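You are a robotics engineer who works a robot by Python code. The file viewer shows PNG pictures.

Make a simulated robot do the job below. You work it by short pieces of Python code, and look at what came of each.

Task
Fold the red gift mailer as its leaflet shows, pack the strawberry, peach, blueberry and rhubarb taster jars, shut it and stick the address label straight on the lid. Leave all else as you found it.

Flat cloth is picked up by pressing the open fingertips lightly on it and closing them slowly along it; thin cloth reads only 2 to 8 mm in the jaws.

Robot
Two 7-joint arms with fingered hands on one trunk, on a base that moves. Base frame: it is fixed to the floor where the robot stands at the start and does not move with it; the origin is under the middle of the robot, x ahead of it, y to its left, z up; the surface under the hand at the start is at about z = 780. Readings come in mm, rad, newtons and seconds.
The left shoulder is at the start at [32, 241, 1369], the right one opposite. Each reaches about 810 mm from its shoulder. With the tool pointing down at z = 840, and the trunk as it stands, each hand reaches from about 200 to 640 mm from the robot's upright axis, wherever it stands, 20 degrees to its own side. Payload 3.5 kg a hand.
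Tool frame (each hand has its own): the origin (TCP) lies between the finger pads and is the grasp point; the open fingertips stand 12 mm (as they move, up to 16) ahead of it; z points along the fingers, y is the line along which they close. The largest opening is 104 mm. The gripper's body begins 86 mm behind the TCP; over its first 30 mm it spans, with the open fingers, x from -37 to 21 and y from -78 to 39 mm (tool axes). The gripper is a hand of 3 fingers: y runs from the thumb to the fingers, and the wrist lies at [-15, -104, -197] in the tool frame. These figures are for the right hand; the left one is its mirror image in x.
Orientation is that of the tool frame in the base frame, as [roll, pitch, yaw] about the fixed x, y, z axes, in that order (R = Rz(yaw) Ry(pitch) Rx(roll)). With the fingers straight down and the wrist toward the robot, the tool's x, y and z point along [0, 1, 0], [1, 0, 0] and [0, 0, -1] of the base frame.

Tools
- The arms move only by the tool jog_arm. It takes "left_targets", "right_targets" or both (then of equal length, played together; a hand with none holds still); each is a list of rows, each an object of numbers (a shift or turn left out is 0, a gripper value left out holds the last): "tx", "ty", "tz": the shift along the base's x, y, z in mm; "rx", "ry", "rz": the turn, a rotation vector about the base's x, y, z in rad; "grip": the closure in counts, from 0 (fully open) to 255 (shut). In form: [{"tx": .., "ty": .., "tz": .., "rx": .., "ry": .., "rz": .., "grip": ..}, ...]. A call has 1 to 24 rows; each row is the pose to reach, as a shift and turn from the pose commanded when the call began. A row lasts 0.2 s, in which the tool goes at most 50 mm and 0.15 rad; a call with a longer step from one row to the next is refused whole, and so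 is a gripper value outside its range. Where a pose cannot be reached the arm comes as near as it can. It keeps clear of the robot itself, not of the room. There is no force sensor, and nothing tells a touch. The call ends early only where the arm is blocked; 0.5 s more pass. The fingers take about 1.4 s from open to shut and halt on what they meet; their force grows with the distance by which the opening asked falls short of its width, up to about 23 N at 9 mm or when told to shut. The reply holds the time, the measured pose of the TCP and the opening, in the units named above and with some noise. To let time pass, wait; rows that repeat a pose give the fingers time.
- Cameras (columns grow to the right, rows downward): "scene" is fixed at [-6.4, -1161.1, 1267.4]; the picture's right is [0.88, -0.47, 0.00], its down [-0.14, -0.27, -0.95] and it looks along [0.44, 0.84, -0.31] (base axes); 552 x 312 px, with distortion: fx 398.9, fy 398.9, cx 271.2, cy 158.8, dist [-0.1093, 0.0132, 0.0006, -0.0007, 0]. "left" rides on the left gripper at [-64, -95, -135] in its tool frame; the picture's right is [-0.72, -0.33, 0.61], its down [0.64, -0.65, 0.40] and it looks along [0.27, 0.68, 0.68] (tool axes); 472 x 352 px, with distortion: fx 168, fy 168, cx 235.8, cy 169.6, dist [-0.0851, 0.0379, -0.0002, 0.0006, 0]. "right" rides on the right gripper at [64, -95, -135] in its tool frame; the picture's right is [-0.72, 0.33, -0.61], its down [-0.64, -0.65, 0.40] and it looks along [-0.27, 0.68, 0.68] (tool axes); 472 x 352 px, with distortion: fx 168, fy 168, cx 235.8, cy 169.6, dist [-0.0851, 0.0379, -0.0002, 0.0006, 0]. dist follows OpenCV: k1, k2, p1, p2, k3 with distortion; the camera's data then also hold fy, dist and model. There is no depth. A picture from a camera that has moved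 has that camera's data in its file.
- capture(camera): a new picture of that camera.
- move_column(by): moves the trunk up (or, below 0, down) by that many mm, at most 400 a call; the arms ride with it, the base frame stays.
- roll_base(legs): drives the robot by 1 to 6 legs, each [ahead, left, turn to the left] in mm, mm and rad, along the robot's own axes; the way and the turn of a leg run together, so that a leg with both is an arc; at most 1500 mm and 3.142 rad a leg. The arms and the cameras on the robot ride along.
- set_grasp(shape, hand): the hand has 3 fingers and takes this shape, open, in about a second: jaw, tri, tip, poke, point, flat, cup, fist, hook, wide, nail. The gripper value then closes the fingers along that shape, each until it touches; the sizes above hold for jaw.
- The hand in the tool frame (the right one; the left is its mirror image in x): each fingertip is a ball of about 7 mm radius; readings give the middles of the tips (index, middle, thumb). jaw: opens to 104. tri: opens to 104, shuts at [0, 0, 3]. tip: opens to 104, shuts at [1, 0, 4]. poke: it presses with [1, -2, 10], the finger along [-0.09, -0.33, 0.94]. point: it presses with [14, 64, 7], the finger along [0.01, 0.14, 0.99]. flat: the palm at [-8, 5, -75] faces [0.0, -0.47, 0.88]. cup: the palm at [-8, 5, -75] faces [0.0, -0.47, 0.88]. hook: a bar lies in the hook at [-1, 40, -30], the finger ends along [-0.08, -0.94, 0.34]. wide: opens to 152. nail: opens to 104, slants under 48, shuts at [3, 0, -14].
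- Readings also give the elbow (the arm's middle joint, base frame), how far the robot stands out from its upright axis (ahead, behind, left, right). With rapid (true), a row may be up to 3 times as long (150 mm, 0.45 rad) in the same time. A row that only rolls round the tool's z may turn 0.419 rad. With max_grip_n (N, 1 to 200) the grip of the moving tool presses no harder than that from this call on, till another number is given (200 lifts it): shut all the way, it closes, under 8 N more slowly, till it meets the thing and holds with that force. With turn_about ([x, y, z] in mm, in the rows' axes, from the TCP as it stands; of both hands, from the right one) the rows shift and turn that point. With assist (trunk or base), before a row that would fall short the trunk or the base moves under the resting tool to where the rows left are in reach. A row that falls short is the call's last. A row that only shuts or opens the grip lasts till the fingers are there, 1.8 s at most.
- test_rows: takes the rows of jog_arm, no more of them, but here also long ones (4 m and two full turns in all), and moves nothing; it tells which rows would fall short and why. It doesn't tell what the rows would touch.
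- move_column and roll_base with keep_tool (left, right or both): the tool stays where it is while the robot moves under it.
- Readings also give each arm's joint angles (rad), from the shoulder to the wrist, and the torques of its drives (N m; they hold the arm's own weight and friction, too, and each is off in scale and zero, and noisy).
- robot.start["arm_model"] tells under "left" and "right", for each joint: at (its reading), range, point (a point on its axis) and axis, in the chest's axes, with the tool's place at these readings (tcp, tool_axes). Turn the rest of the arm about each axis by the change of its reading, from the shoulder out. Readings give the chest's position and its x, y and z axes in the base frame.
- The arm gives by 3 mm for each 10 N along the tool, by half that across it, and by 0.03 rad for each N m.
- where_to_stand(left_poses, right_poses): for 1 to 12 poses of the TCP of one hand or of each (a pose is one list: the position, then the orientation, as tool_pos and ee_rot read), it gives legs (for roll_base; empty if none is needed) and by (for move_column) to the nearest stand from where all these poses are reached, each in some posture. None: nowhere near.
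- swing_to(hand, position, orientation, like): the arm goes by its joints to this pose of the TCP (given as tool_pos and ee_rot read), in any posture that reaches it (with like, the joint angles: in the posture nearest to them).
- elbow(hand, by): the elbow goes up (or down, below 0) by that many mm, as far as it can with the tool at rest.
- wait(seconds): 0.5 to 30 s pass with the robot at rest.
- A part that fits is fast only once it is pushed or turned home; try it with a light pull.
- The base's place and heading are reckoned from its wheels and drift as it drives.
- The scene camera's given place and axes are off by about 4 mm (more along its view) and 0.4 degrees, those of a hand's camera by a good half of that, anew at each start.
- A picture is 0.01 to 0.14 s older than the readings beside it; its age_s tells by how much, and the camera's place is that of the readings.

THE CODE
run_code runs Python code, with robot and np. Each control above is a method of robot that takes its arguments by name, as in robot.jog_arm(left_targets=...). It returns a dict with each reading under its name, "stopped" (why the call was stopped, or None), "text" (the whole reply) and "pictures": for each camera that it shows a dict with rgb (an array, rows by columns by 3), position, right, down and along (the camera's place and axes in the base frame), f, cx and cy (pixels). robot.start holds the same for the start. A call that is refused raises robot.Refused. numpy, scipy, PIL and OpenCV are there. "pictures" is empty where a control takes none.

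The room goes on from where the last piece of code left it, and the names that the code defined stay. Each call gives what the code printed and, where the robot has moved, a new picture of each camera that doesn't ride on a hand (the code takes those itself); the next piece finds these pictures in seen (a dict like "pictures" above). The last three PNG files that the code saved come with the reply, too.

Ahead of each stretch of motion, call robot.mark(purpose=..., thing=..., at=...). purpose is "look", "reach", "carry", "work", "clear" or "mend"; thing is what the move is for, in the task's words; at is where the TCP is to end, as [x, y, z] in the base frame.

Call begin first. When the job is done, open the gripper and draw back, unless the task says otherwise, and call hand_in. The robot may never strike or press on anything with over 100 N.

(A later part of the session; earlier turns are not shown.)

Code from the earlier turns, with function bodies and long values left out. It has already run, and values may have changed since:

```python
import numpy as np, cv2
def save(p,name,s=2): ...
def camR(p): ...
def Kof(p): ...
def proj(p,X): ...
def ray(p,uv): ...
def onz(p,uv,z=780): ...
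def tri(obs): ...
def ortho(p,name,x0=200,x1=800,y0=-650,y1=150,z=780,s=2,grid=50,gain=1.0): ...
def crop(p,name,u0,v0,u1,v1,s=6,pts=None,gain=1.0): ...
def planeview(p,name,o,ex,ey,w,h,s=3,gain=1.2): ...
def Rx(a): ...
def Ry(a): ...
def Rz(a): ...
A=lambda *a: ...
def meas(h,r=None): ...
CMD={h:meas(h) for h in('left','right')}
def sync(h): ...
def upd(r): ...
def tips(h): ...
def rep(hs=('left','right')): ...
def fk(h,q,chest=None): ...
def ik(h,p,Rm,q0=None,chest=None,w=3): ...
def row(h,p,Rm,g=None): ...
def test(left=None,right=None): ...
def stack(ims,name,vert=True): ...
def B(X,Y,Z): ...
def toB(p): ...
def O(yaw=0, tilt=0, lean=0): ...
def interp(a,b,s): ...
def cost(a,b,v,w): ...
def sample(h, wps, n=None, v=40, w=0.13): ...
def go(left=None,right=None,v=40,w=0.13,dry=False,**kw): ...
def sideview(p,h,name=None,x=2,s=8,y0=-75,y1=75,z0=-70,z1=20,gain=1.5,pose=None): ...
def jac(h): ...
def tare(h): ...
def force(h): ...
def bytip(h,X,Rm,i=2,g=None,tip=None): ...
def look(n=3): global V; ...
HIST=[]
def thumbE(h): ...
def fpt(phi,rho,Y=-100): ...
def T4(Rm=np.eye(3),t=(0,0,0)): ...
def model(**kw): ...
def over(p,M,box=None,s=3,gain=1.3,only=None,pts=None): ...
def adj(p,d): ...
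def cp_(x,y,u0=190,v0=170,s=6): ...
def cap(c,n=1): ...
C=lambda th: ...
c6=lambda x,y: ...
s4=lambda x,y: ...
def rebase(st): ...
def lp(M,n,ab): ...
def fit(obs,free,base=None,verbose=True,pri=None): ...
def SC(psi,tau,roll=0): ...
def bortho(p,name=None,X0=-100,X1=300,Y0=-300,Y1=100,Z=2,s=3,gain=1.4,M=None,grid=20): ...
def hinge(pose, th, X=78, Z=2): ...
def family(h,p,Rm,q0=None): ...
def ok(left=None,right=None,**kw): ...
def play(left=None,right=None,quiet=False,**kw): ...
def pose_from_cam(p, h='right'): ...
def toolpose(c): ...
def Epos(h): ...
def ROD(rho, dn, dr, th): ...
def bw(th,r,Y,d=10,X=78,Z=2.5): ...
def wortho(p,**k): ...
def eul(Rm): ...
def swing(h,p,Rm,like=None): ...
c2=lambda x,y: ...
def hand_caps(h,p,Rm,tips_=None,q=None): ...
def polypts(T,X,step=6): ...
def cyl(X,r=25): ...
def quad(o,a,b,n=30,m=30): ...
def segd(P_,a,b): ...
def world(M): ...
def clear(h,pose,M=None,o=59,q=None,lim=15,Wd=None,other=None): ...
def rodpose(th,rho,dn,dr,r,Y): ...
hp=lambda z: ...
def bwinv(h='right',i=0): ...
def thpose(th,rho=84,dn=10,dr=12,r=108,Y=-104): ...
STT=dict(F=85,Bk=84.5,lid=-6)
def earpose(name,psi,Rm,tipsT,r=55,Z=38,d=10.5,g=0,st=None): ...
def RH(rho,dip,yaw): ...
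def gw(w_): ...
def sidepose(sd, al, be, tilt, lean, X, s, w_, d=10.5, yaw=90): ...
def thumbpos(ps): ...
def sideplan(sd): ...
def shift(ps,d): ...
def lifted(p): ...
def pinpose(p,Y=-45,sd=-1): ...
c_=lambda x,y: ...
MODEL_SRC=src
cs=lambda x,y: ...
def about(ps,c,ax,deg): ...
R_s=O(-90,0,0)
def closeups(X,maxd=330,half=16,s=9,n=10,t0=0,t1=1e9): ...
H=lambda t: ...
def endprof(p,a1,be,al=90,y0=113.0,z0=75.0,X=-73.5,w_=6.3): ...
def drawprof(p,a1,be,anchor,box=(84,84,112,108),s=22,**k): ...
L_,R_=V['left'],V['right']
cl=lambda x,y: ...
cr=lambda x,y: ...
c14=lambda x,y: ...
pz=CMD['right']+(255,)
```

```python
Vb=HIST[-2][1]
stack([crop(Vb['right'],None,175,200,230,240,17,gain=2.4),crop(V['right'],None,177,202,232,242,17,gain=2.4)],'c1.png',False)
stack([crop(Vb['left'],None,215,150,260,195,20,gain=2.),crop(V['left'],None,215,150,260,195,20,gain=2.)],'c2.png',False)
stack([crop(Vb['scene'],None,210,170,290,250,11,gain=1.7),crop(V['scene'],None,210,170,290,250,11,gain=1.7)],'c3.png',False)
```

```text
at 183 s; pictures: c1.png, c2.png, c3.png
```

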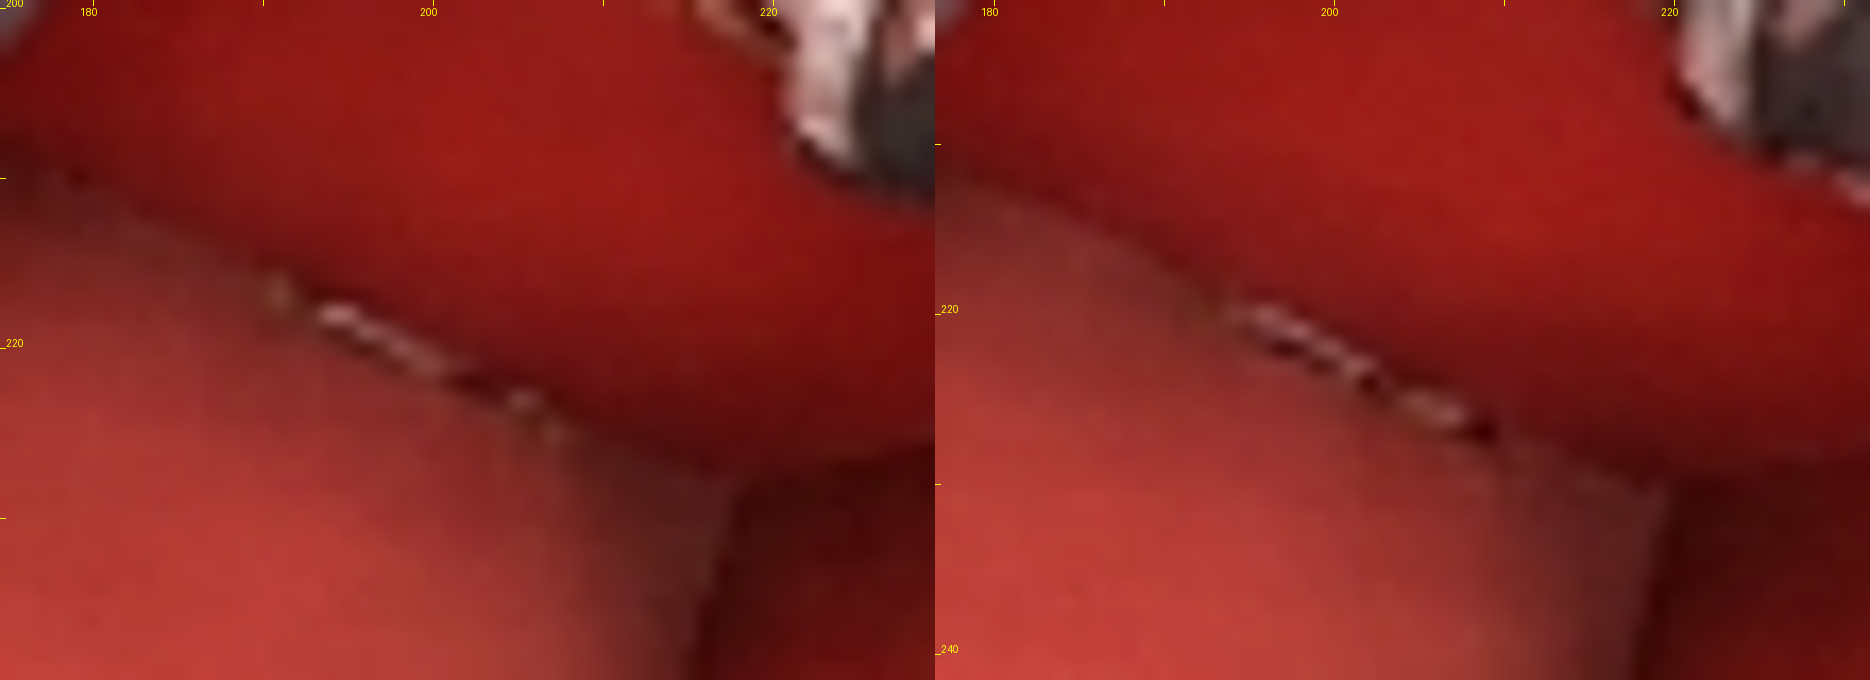

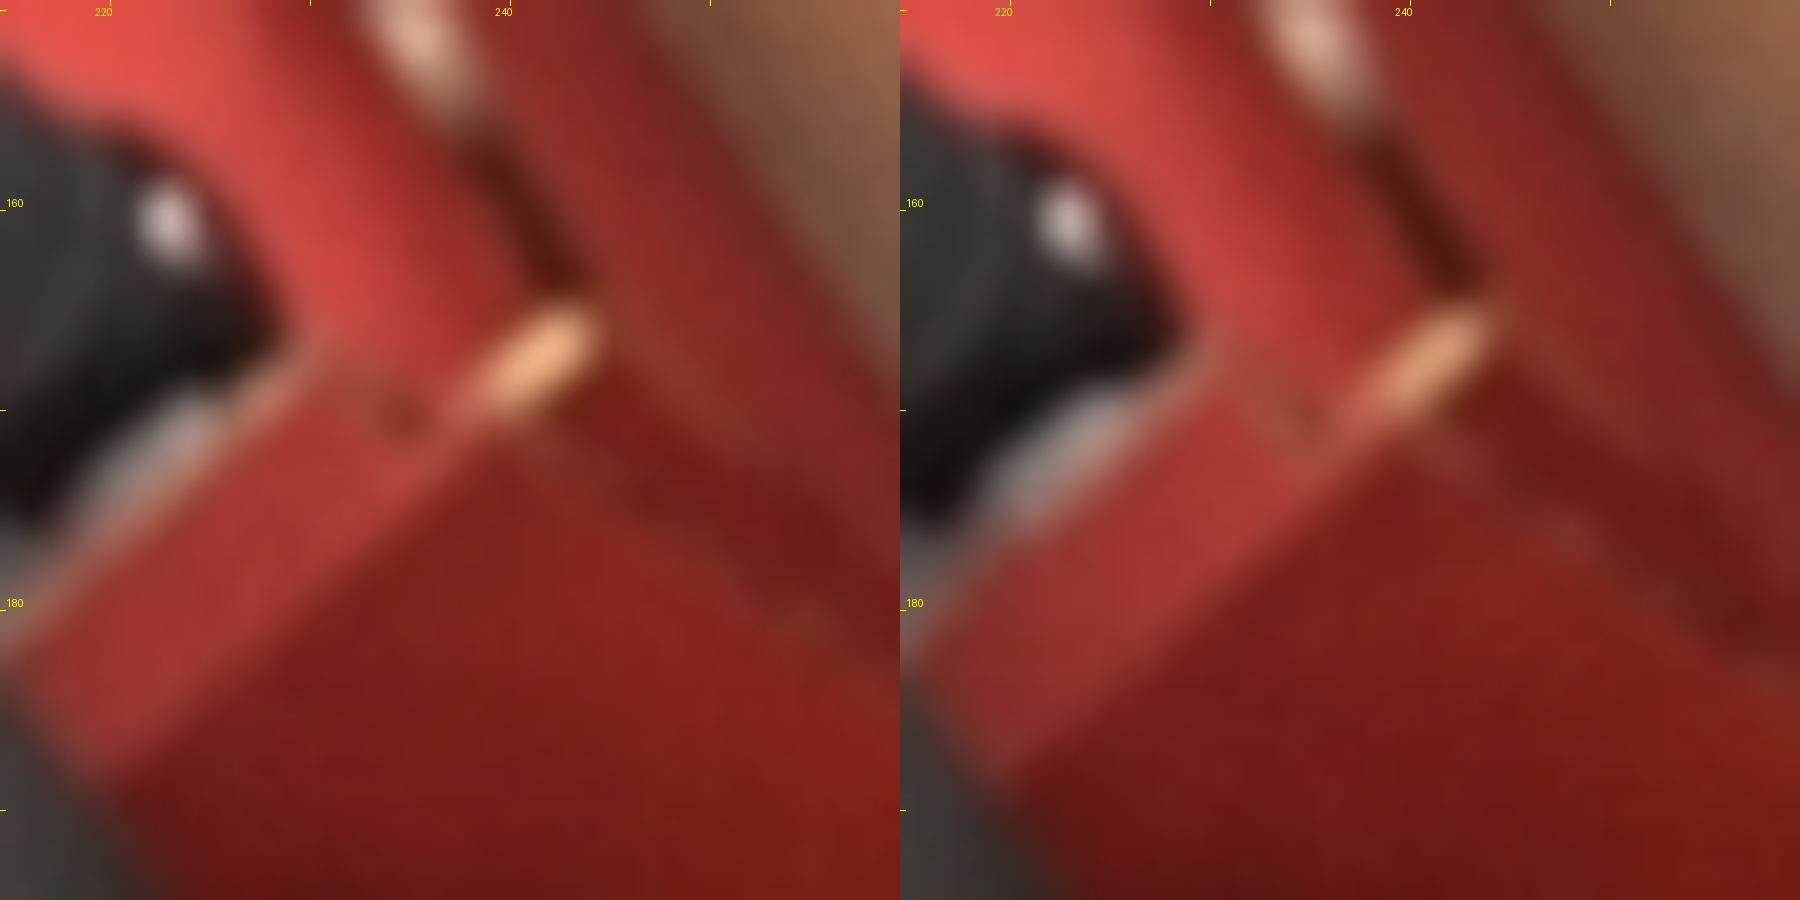

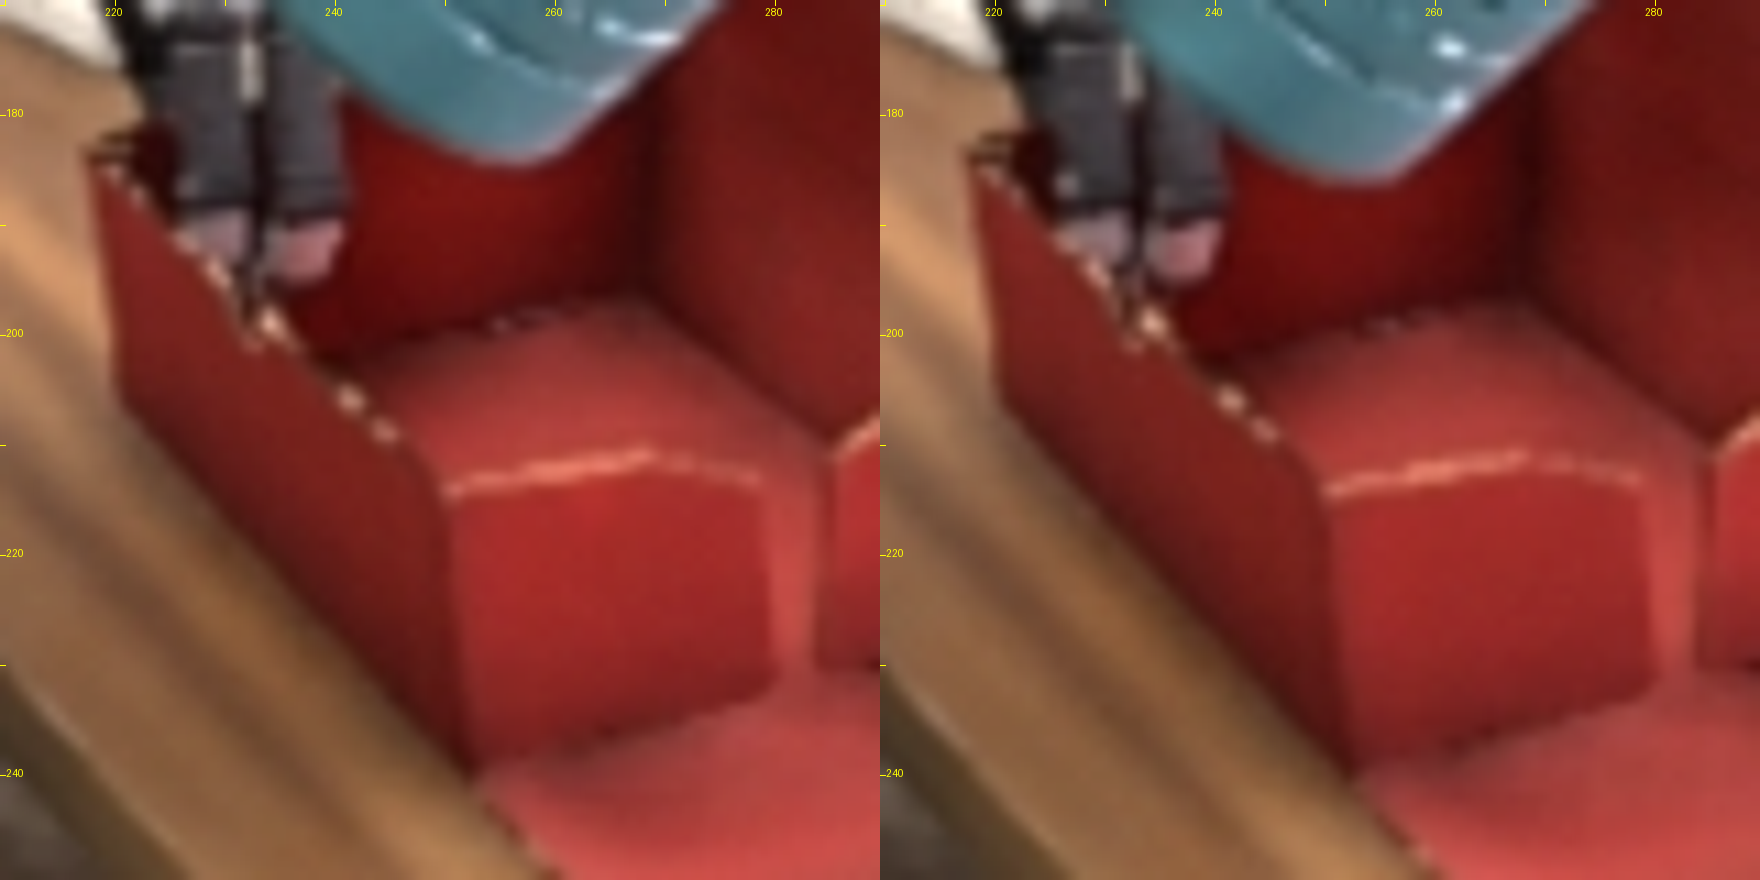

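```python
pz2=CMD['right']+(255,)
play(right=[shift(pz2,(0,-0.5,-3)),shift(pz2,(0,-1,-6))])
rep(['left']); print(force('right'),[toB(t).round(1) for t in tips('right')])
Vb=V; look()
stack([crop(Vb['left'],None,215,150,260,195,20,gain=2.),crop(V['left'],None,215,150,260,195,20,gain=2.)],'c2.png',False)
stack([crop(V['right'],None,110,130,270,250,6,gain=2.0),crop(V['scene'],None,210,170,290,250,9,gain=1.7)],'c1.png',False)
```

```text
t 183.7 stopped None
right [ 450.6 -152.8  866.2] err [ 0.8  3.3 13.3] [ 0.9 -0.5 -0.1] w 0.1 q [0.93, 0.1, -1.16, 1.44, 0.92, -1.07, -0.28] tq [2.56, 2.04, -2.1, -2.9, -0.85, -1.58, -0.14] elb [297.3, -501.0, 1040.9]
   tips [[445.5, -147.6, 862.7], [460.3, -157.2, 866.5], [450.5, -155.4, 864.9]]
t 183.7 stopped None
left [ 377.6 -147.1  816.1] err [ 1.8  0.7 -0.9] [ 0.1 -0.1  0.2] w 10.5 q [0.8, 0.77, -1.22, 1.83, -1.79, 0.94, 2.37] tq [8.37, 1.43, 4.85, 3.74, 0.9, -0.27, 0.09] elb [225.7, 177.3, 1067.0]
   tips [[370.5, -159.0, 813.1], [387.6, -160.8, 813.4], [376.7, -138.7, 814.1]]
[-3.1 -3.6 26. ] [array([ 17.7, 111.5,  82.7]), array([ 32.8, 102.3,  86.5]), array([ 22.9, 103.8,  84.9])]
at 184 s; pictures: scene, c2.png, c1.png
```

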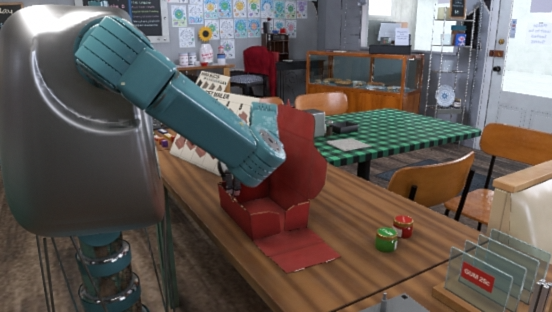

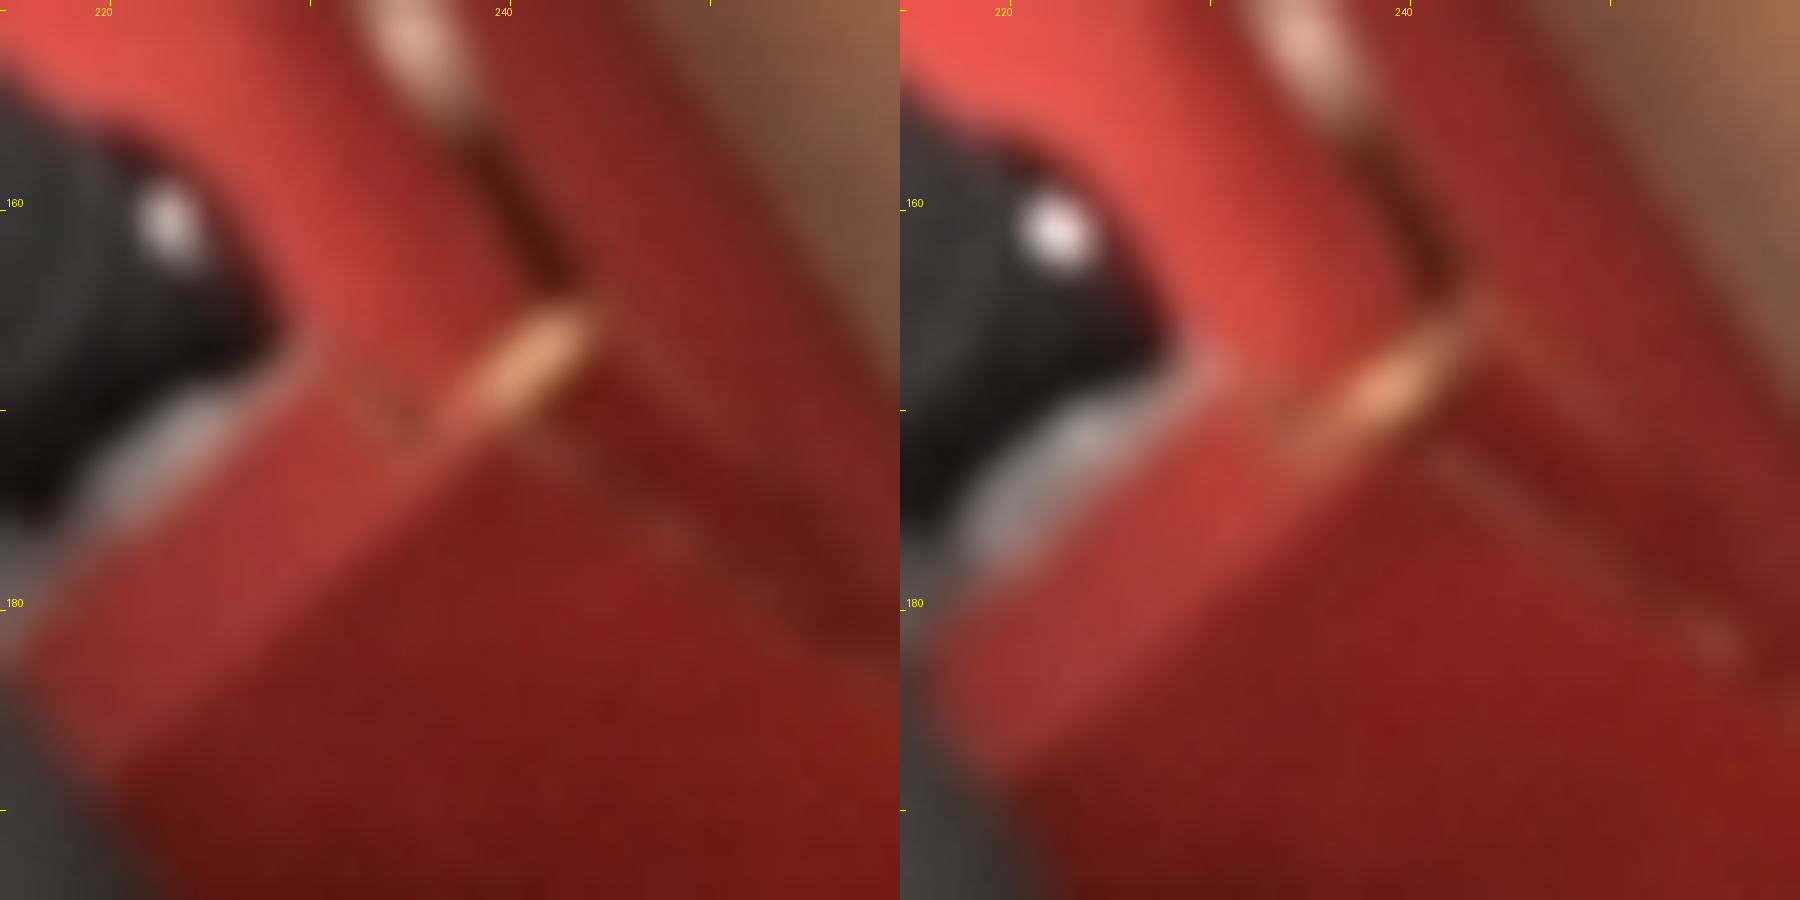

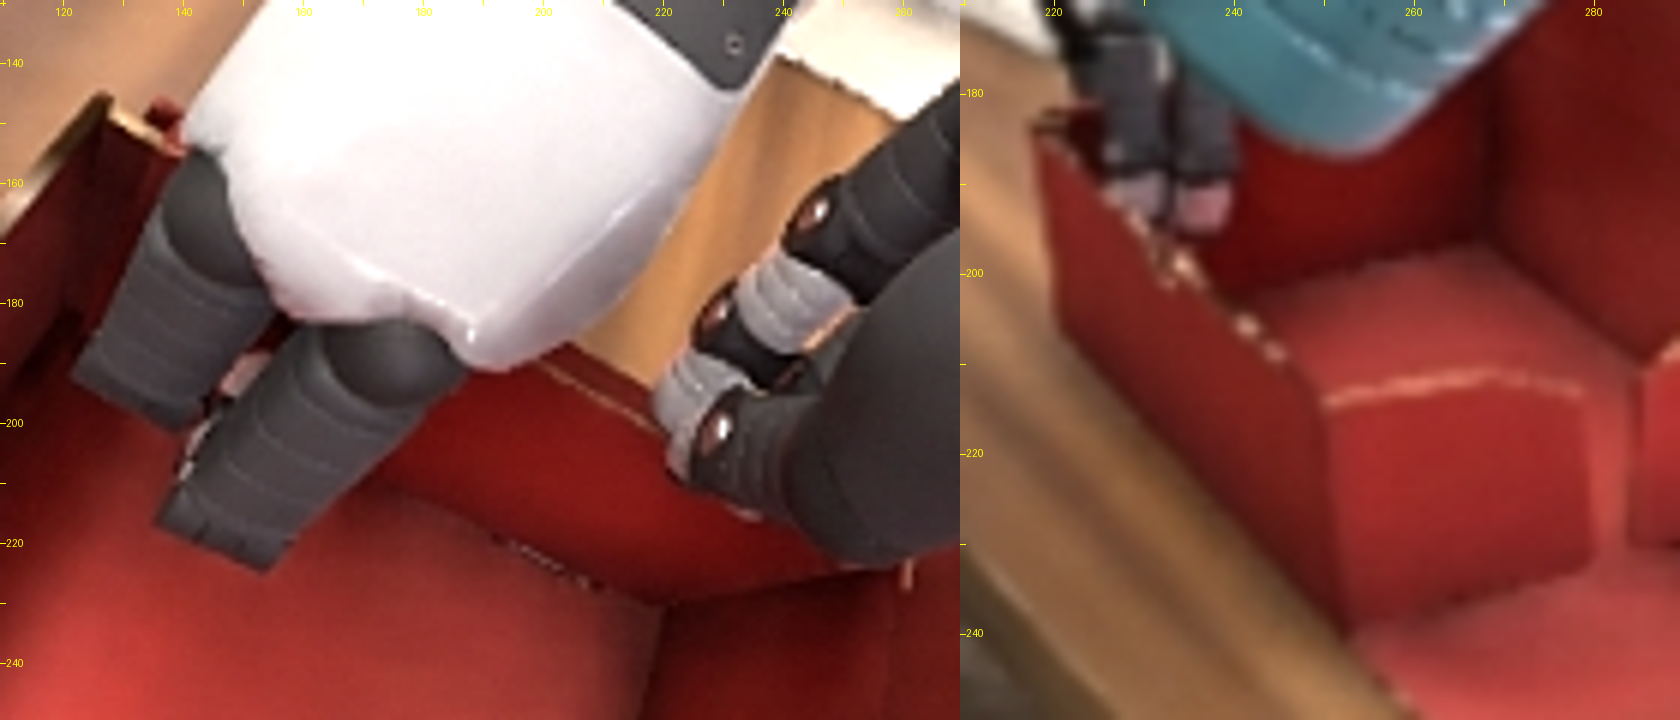

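```python
r=robot.wait(seconds=3); upd(r); print([toB(t).round(1) for t in tips('right')])
robot.mark(purpose='clear',thing='left side wall',at=[float(x) for x in shift(pz,(0,0,4))[0]])
play(right=[shift(pz,(0,1,-10)),shift(pz,(0,0,4))],quiet=True)
play(left=[(B(-52,107,39),R_s,gw(28))],max_grip_n=200)
look()
stack([crop(V['right'],None,110,130,270,250,6,gain=2.0),crop(V['scene'],None,210,170,290,250,9,gain=1.7)],'c1.png',False)
```

```text
[array([ 20.4, 112.6,  81.1]), array([ 35.2, 101.8,  84.8]), array([ 25.6, 105.4,  85. ])]
t 188.5 stopped None
left [ 379.  -150.3  819.5] err [ 3.3 -0.   0.5] [-0.   0.   0.2] w 14.2 q [0.81, 0.77, -1.22, 1.84, -1.79, 0.94, 2.39] tq [9.15, 2.04, 4.9, 2.41, 0.36, -0.27, -0.01] elb [228.2, 172.7, 1065.0]
   tips [[373.1, -165.6, 815.6], [388.4, -166.4, 815.2], [379.6, -139.8, 817.6]]
at 189 s; pictures: scene, c1.png
```

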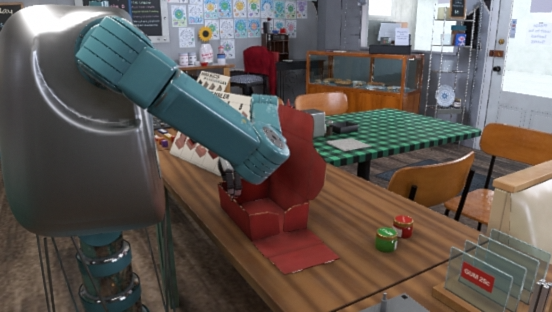

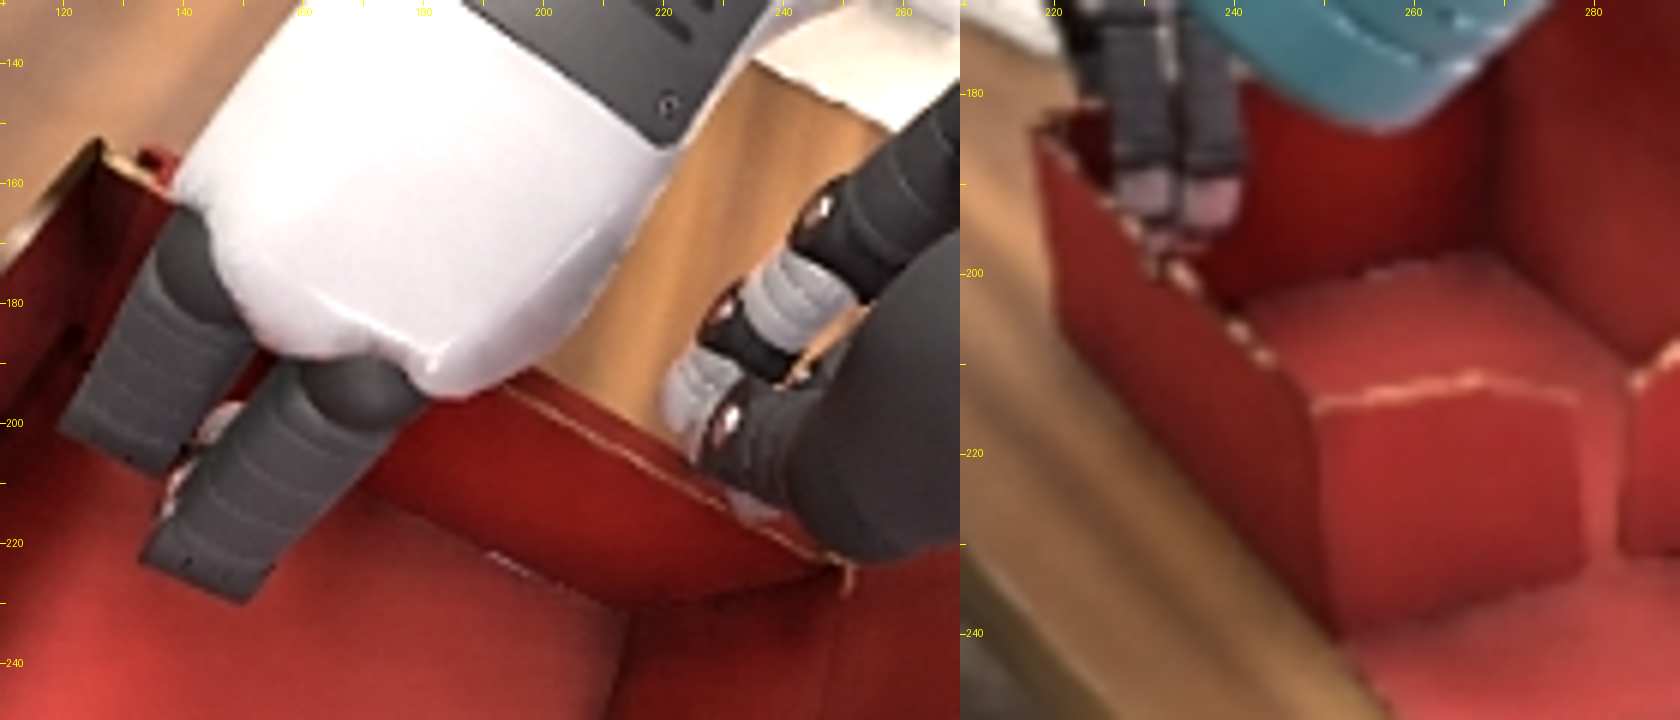

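```python
print(LAST['text'][-400:])
play(left=[(B(-52,107,42),R_s,gw(30))]*2)
look()
stack([crop(V['right'],None,110,130,270,250,6,gain=2.0),crop(V['scene'],None,210,170,290,250,9,gain=1.7)],'c1.png',False)
```

```text
11.32, -3.33, 4.62, 3.78, 0.25, 0.58, 0.09]
right_elbow: [304.1, -506.3, 1049.2]
left joints allow a turn about the tool's z of: [0.524, -0.873]
trunk travel left (down, up): [-334.0, 420.0]
robot x, y, heading: [12.7, -259.2, 0.003]
stands out: [481.0, 240.0, 502.0, 315.0]
chest position: [49.3, -257.6, 1239.7]
chest axes: [[0.9948, 0.0005, -0.1018], [-0.0005, 1.0, 0.0], [0.1018, 0.0001, 0.9948]]
t 189.4 stopped None
left [ 378.  -150.3  822.5] err [ 2.3 -0.   0.5] [-0.   0.   0.2] w 28.7 q [0.81, 0.77, -1.22, 1.85, -1.79, 0.95, 2.4] tq [9.04, 2.94, 5.07, 2.7, 0.27, -0.2, 0.04] elb [228.0, 176.7, 1067.5]
   tips [[371.0, -171.9, 818.7], [388.5, -172.7, 818.1], [378.9, -128.2, 819.0]]
at 189 s; pictures: scene, c1.png
```

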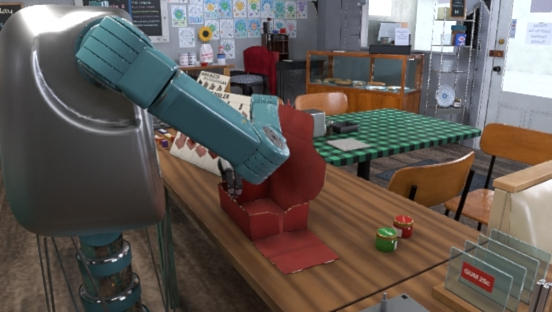

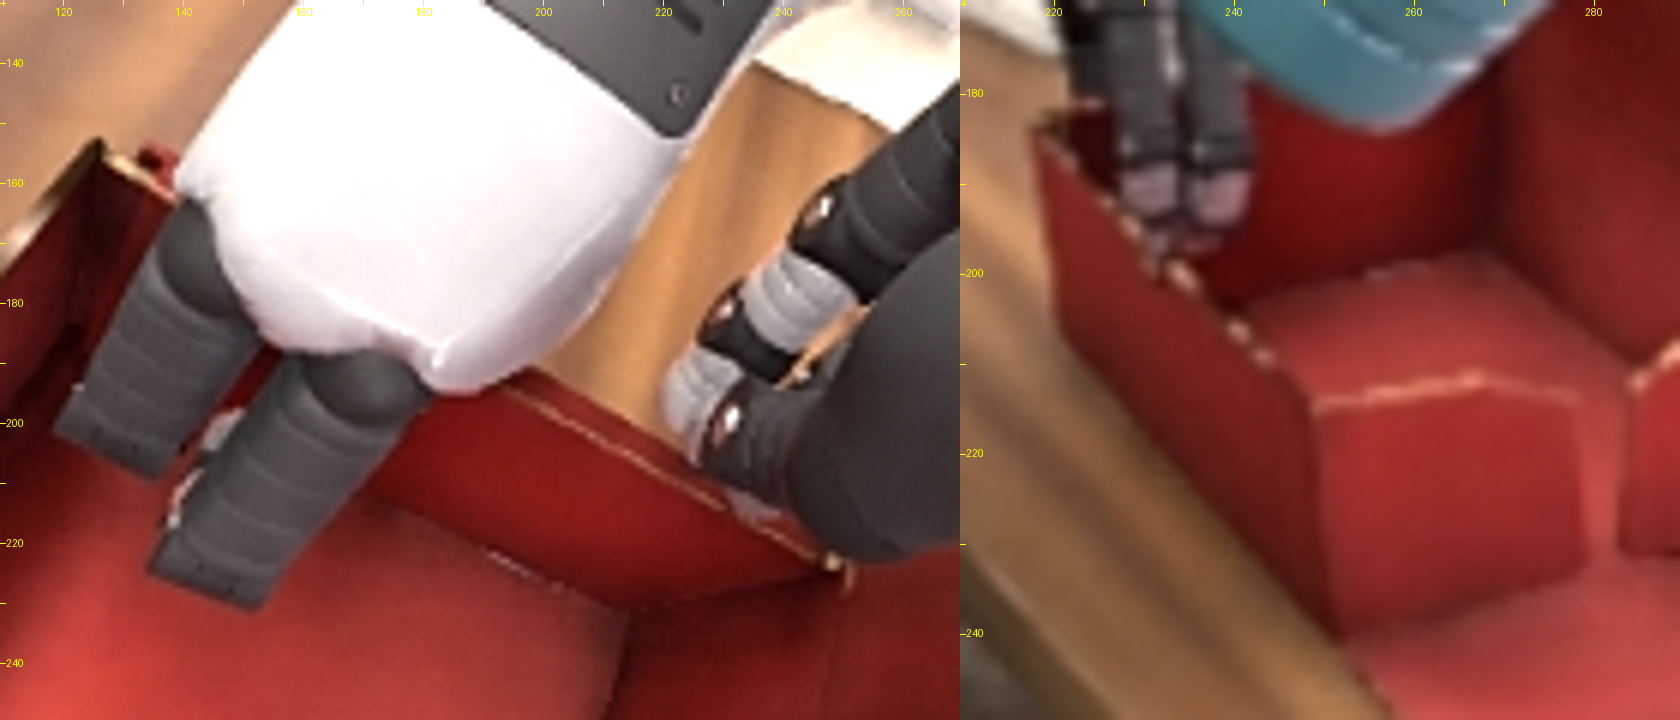

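```python
ps_=cap('scene',12); pr_=cap('right',8)
for t,p in [(181.3,H(181.3)['scene']),(183.7,H(183.7)['scene']),('now',ps_)]:
    print(t); print(p['rgb'][195:204,251:266,1].astype(int))
stack([crop(pr_,None,175,205,230,245,17,gain=2.4),crop(pr_,None,115,140,160,180,17,gain=2.)],'c1.png',False)
crop(cap('left',6),'c2.png',215,150,260,195,20,gain=2.)
```

```text
181.3
[[11 10 10 11 11 10 10  9  8  8  8  8  6  7  6]
 [10 11 10 11 10  9  9  9  8  7  9  8  6  6  7]
 [10 11 10 10  9  9 11 11 11 11 14 15 14 15 15]
 [10 10  9 11 14 13 19 22 24 22 17 16 20 23 22]
 [ 7  6  7 17 31 22 15 19 23 27 25 24 24 23 23]
 [17 17 15 16 24 25 25 28 30 30 30 27 25 25 26]
 [22 23 23 25 26 27 29 30 31 31 31 29 28 27 26]
 [24 25 26 27 27 29 30 30 32 32 31 32 30 30 29]
 [25 26 27 27 28 29 30 32 32 32 33 32 32 32 31]]
183.7
[[10  9  9 10  9 10  9  8  8  7  6  6  6  5  5]
 [ 9  9  9  9  9 10  9  9  8  8  6  7  6  5  4]
 [ 9  9  9  8  9  9  8  8  8  9  7  6 10 12 14]
 [ 9  8  8  8 11 11  9 11 14 20 18 16 20 22 22]
 [ 7 10  9 12 22 25 26 28 29 28 27 25 24 24 22]
 [16 18 17 22 26 27 27 30 31 30 30 29 27 26 25]
 [22 25 25 27 26 27 29 29 31 30 31 30 29 27 27]
 [25 26 28 29 28 29 31 31 31 31 31 31 30 31 29]
 [25 27 29 29 29 29 31 31 31 32 32 32 31 31 30]]
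now
[[11 12 12 12 12 11 10 10 10  9  8  8  7  7  6]
 [11 11 11 11 11 10 10 10 10  9  8  8  7  6  6]
 [10 10 10 11 10 10 10  9  9  8  7  7  7  7  7]
 [10 10 10 10 10  9  9 11 11 11 10  8 14 17 18]
 [10 10  9  9 14 14 16 25 28 29 29 23 22 22 21]
 [10 11  7 12 32 38 36 30 28 29 29 28 25 25 24]
 [19 20 20 22 27 29 28 28 28 28 28 28 26 25 25]
 [23 25 26 26 27 28 28 29 30 29 30 30 28 28 27]
 [24 26 27 27 28 29 29 29 29 30 30 31 30 30 29]]
at 189 s; pictures: c1.png, c2.png
```

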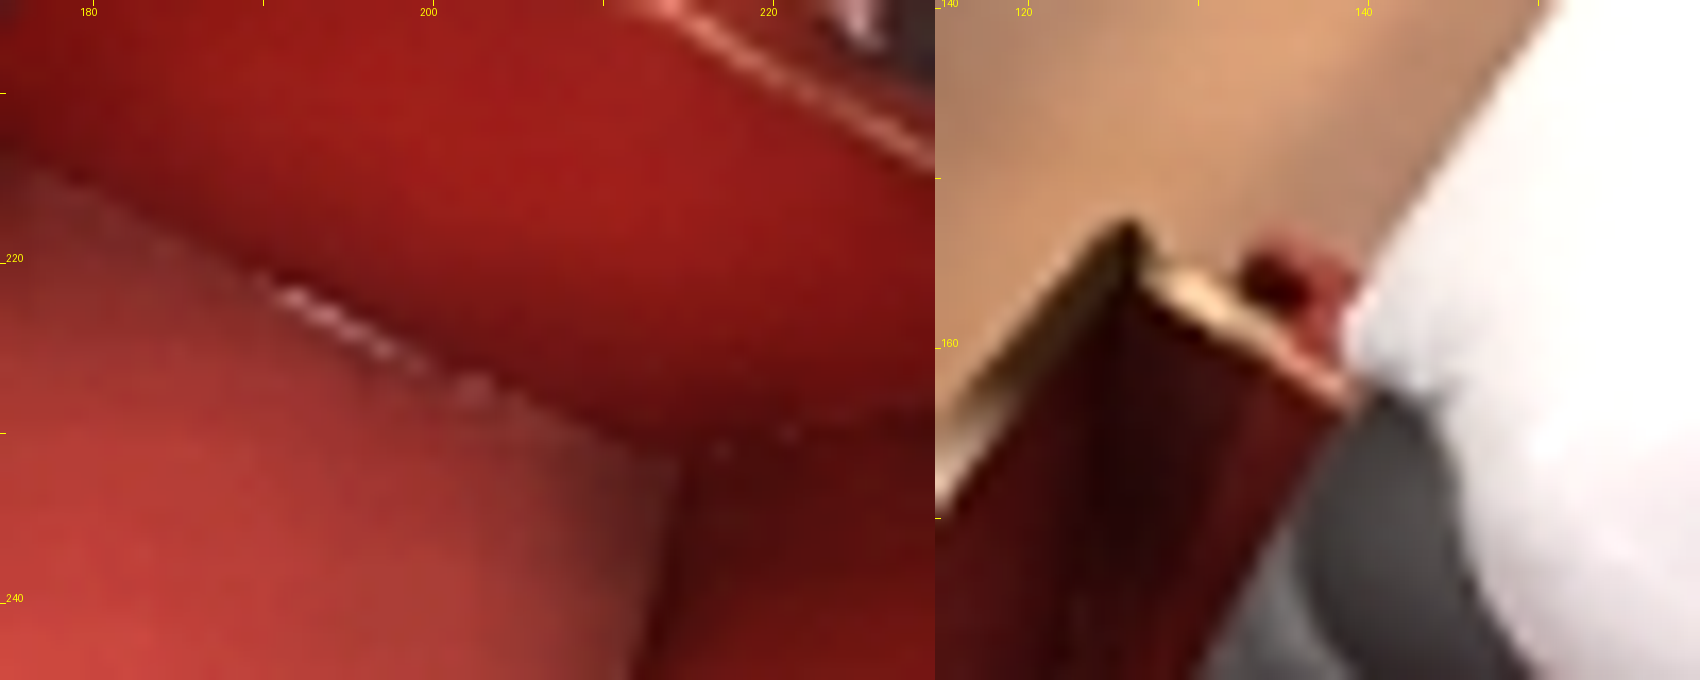

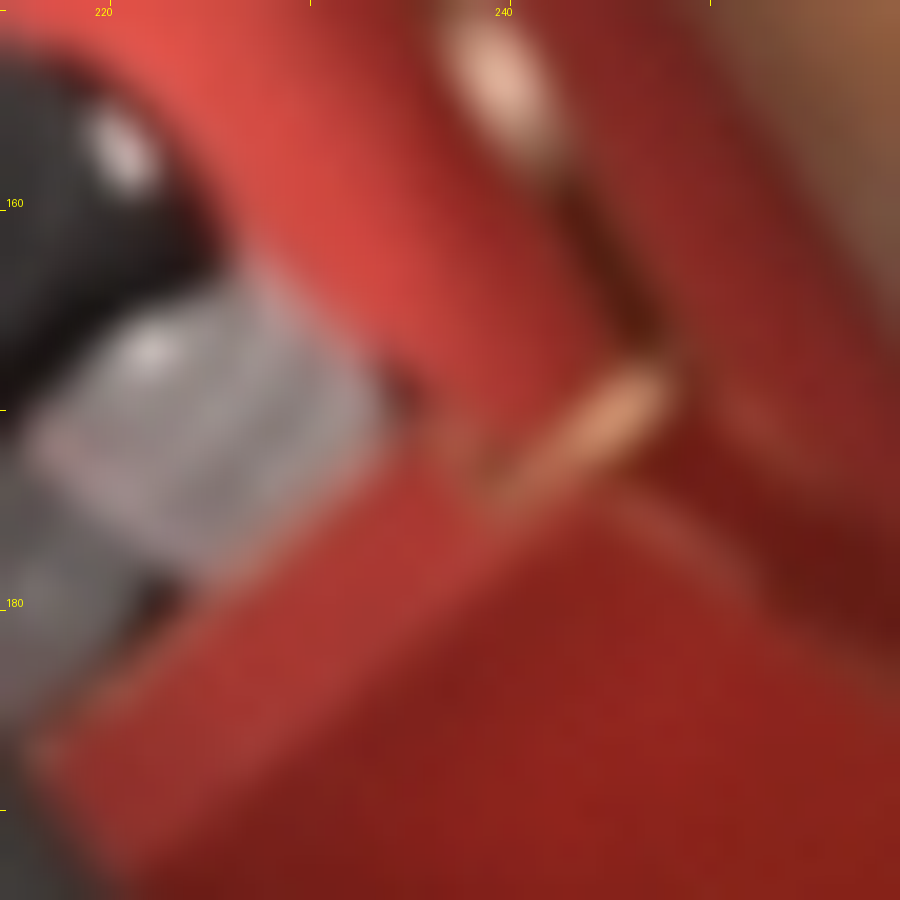

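```python
R_=V['right']; c6=lambda x,y:A(110+x/6-.5,130+y/6-.5)
print([toB(onz(R_,u,857)).round(1) for u in [c6(515,388),c6(720,503),c6(830,562)]],[toB(t).round(1) for t in tips('right')])
robot.mark(purpose='work',thing='spine of the left side wall, press the tabs home',at=[float(x) for x in shift(pz,(0,0,-27))[0]])
tare('right')
play(right=[shift(pz,(0,0,-10)),shift(pz,(0,0,-19)),shift(pz,(0,0,-27))])
print(force('right'),[toB(t).round(1) for t in tips('right')])
a_=cap('scene',8); print(a_['rgb'][196:203,251:266,1].astype(int))
r=robot.wait(seconds=10); upd(r); print([toB(t).round(1) for t in tips('right')])
play(right=[shift(pz,(0,0,-12)),shift(pz,(0,0,4))],quiet=True)
look()
a_=cap('scene',12); print(a_['rgb'][196:203,251:266,1].astype(int))
stack([crop(V['right'],None,110,130,270,250,6,gain=2.0),crop(V['scene'],None,210,170,290,250,9,gain=1.7)],'c1.png',False)
```

```text
[array([ -5.2, 105.7,  77. ]), array([ 44.3, 105.6,  77. ]), array([ 75.6, 105.8,  77. ])] [array([ 17.8, 107.5,  99.2]), array([ 34. ,  98.2, 103.2]), array([ 23.9, 101.4, 104.5])]
t 190.4 stopped None
right [ 450.5 -152.9  867.4] err [ 0.8  4.7 14.5] [ 1.1 -0.4 -0.1] w 0.1 q [0.93, 0.1, -1.15, 1.44, 0.93, -1.07, -0.29] tq [0.73, 2.86, -3.11, -3.09, -0.75, -2.29, -0.18] elb [298.0, -500.0, 1040.9]
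   tips [[445.5, -148.5, 863.2], [460.8, -157.1, 866.7], [451.1, -153.3, 866.1]]
[ 0.4 -1.2 27.4] [array([ 17.8, 110.6,  83.2]), array([ 33.2, 102.4,  86.7]), array([ 23.4, 105.9,  86.1])]
[[11 10 11 11 11 10 10  9  9  8  8  7  6  5  6]
 [11 11 11 11 10 10 10  8  8  7  7  6  7  5  7]
 [10 11 11 10 10 10  9 10 10 10  9 10 17 19 19]
 [10 10 10 12 13 15 14 21 24 30 30 24 23 24 22]
 [12 14 14 21 31 42 34 30 30 32 31 28 26 26 26]
 [22 24 25 27 28 31 30 29 29 30 29 29 28 27 26]
 [25 27 27 27 28 29 30 30 30 30 31 31 30 30 28]]
[array([ 17.7, 110.2,  83.4]), array([ 33.1, 102.4,  86.7]), array([ 23.3, 105.9,  86.1])]
[[11 11 11 11 11 10 10  9  8  8  8  7  7  6  6]
 [10 10 10 10 10  9  9  8  8  7  7  7  7  6  7]
 [10 10 10 10  9  9  7  9  9 10 10 13 18 18 19]
 [10  9  8 11 13 15 13 19 24 29 31 25 24 24 22]
 [10 11 10 23 33 43 35 30 31 31 31 29 26 26 25]
 [22 23 24 27 29 32 30 30 30 30 30 29 27 26 26]
 [25 27 28 28 29 30 30 30 30 31 31 31 29 29 28]]
at 201 s; pictures: scene, c1.png
```

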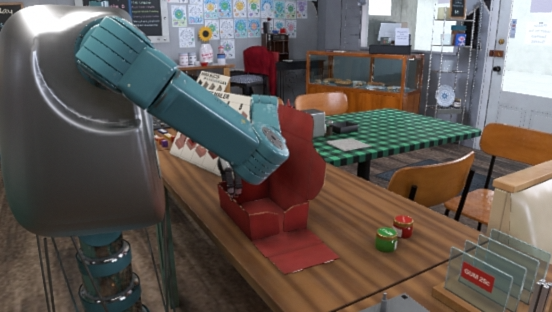

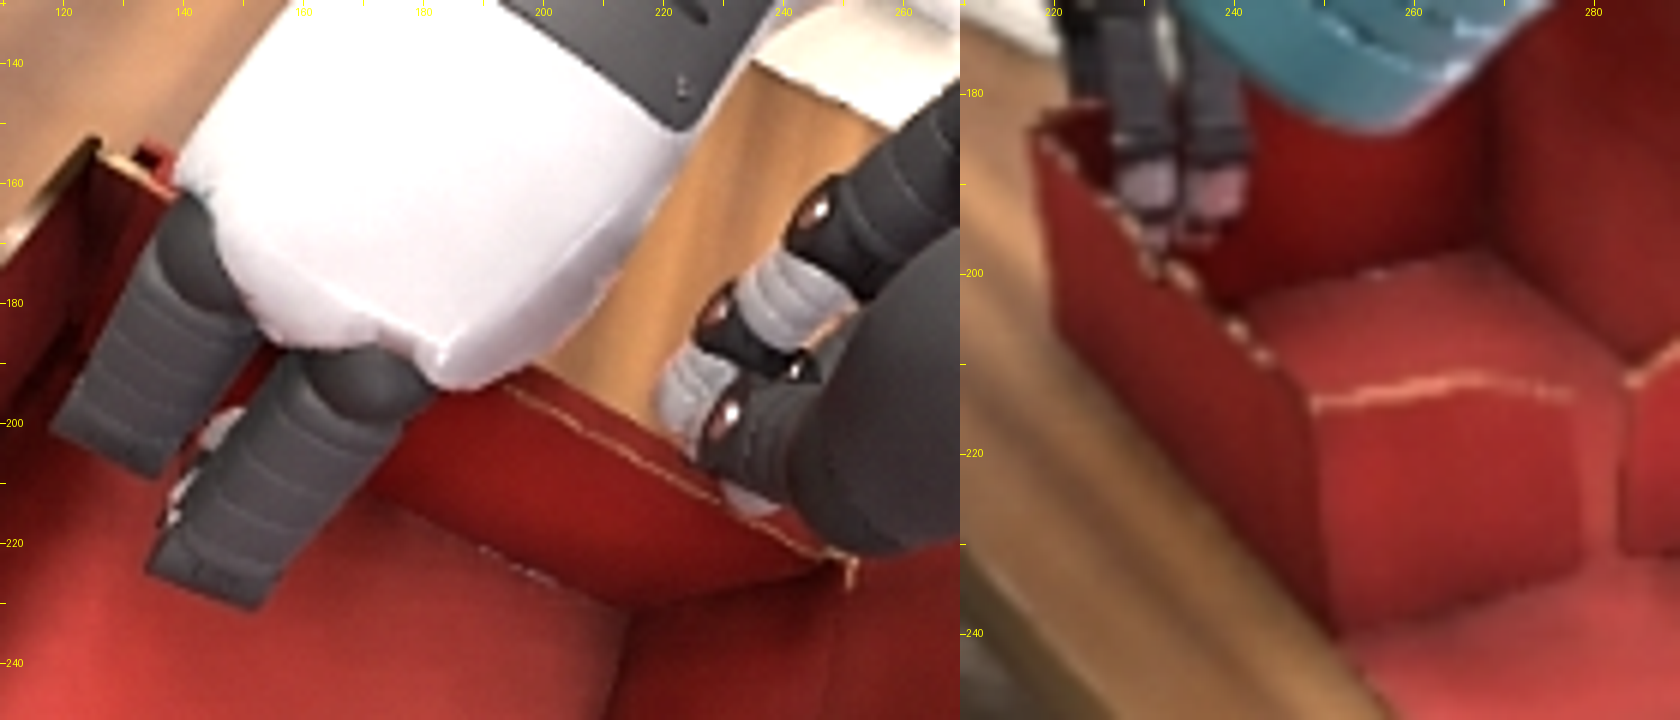

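```python
from scipy.ndimage import map_coordinates
def prof(p,Xs,Ys,Z,ch):
    out=[]
    for Y in Ys:
        P_=np.array([B(X,Y,Z) for X in Xs]); q=proj(p,P_)
        out.append(map_coordinates(p['rgb'][:,:,ch].astype(float),[q[:,1],q[:,0]],order=1).mean())
    return np.array(out)
import matplotlib; matplotlib.use('Agg'); import matplotlib.pyplot as plt
fig,ax=plt.subplots(3,1,figsize=(12,12))
Ys=np.arange(92,122,0.25)
for t in [181.3,182.6,183.7,189.4,HIST[-1][0]]:
    p=H(t)['right']
    ax[0].plot(Ys,prof(p,np.arange(-4,10,.5),Ys,77,1),label=str(t))
    ax[1].plot(Ys,prof(p,np.arange(0,20,.5),Ys,2.5,1),label=str(t))
    ax[2].plot(Ys,prof(p,np.arange(30,50,.5),Ys,2.5,1),label=str(t))
for a_,n in zip(ax,['ridge','foot','tab']): a_.set_title(n); a_.legend(); a_.grid(); a_.set_xticks(np.arange(92,122,1))
plt.savefig('c1.png',dpi=90)
```

```text
Traceback (most recent call last):
  File "code127", line 8, in <module>
    import matplotlib; matplotlib.use('Agg'); import matplotlib.pyplot as plt
    ^^^^^^^^^^^^^^^^^
ModuleNotFoundError: No module named 'matplotlib'
at 201 s; pictures: none, as the robot has not moved
```

```python
Ys=np.arange(98,119,1.0); print('      ',Ys.astype(int))
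for nm,Xs,Z,ch in [('ridge',np.arange(-4,10,.5),77,1),('foot',np.arange(0,20,.5),2.5,1),('tab',np.arange(30,50,.5),2.5,1)]:
    print(nm)
    for t in [181.3,182.6,183.7,189.4,HIST[-1][0]]:
        print(t,' '.join('%3d'%x for x in prof(H(t)['right'],Xs,Ys,Z,ch)))
print('     ',' '.join('%3d'%x for x in Ys))
```

```text
[ 98  99 100 101 102 103 104 105 106 107 108 109 110 111 112 113 114 115 116 117 118]
ridge
181.3  11  11  10  10  11  10  10  11  11  14  23  28  19  13  12  18  36  48  50  51  52
182.6  12  12  12  12  12  12  13  14  21  31  25  13  11  11  18  44  58  58  58  59  59
183.7  11  11  11  11  11  11  11  11  12  14  24  30  19  14  14  13  13  23  45  55  56
189.4  13  12  13  13  13  15  27  36  25  18  17  17  18  28  47  54  54  54  55  55  56
201.2  13  13  13  13  13  15  26  36  26  18  17  17  18  26  46  55  56  56  56  56  57
foot
181.3  16  16  16  15  14  13  13  12  11   9   8   7   7   8   8   8   8   8   8   8   8
182.6  19  18  18  17  16  16  16  15  12   9   8   8   8   8   9   9   9   9  10  10  10
183.7  19  18  18  17  17  16  15  15  15  13  10   8   8   8   8   8   8   8   9   9   9
189.4  16  15  15  15  12   9   8   8   8   8   8   8   8   9   9   9   9  10  10  10  10
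201.2  16  16  16  16  14  10   8   8   8   8   8   8   8   9   9   9   9   9  10  10  10
tab
181.3  19  18  18  18  17  17  17  15  19  20  13   8   8   9   9   9   9   9   9  10  10
182.6  20  19  18  18  18  17  16  19  22  14   9   9   9  10  10  10  10  11  11  11  11
183.7  21  20  20  19  19  18  18  18  16  19  18  10   8   8   9   9  10  10  10  10  10
189.4  20  19  20  27  24  12   9  10  10  10  11  11  11  11  12  12  12  13  13  13  13
201.2  20  19  19  23  25  16  10   9   9   9  10  10  10  11  11  11  12  12  12  13  13
       98  99 100 101 102 103 104 105 106 107 108 109 110 111 112 113 114 115 116 117 118
at 201 s; pictures: none, as the robot has not moved
```

```python
src=MODEL_SRC
for a,b in [("(-78,-116),(78,-116),(78,116),(-78,116)","(-78,-114.5),(78,-114.5),(78,114.5),(-78,114.5)"),("113","111.5"),("g*116","g*114.5"),("g*75","g*74.5"),("(0,g*6,0)","(0,g*6.3,0)"),("(-72,0),(72,0),(71,g*74),(-71,g*74)","(-73.5,0),(73.5,0),(72,g*72.5),(-72,g*72.5)"),("109.7","108.2"),("(-77,0),(77,0),(77,g*6),(-77,g*6)","(-73.5,0),(73.5,0),(73.5,g*6.3),(-73.5,g*6.3)")]:
    assert a in src,a; src=src.replace(a,b)
exec(src); MODEL_SRC=src
STT.update(SL=90,IL=180,FL=90,BL=90,F=86.5,Bk=88,lid=-2)
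M=model(**{**STT,'y':-6})
stack([over(V['scene'],M,(200,170,350,285),6),over(V['left'],M,(130,70,310,290),4)],'c1.png',False)
over(V['right'],M,(0,100,330,352),4).save('c2.png')
```

```text
at 201 s; pictures: c1.png, c2.png
```

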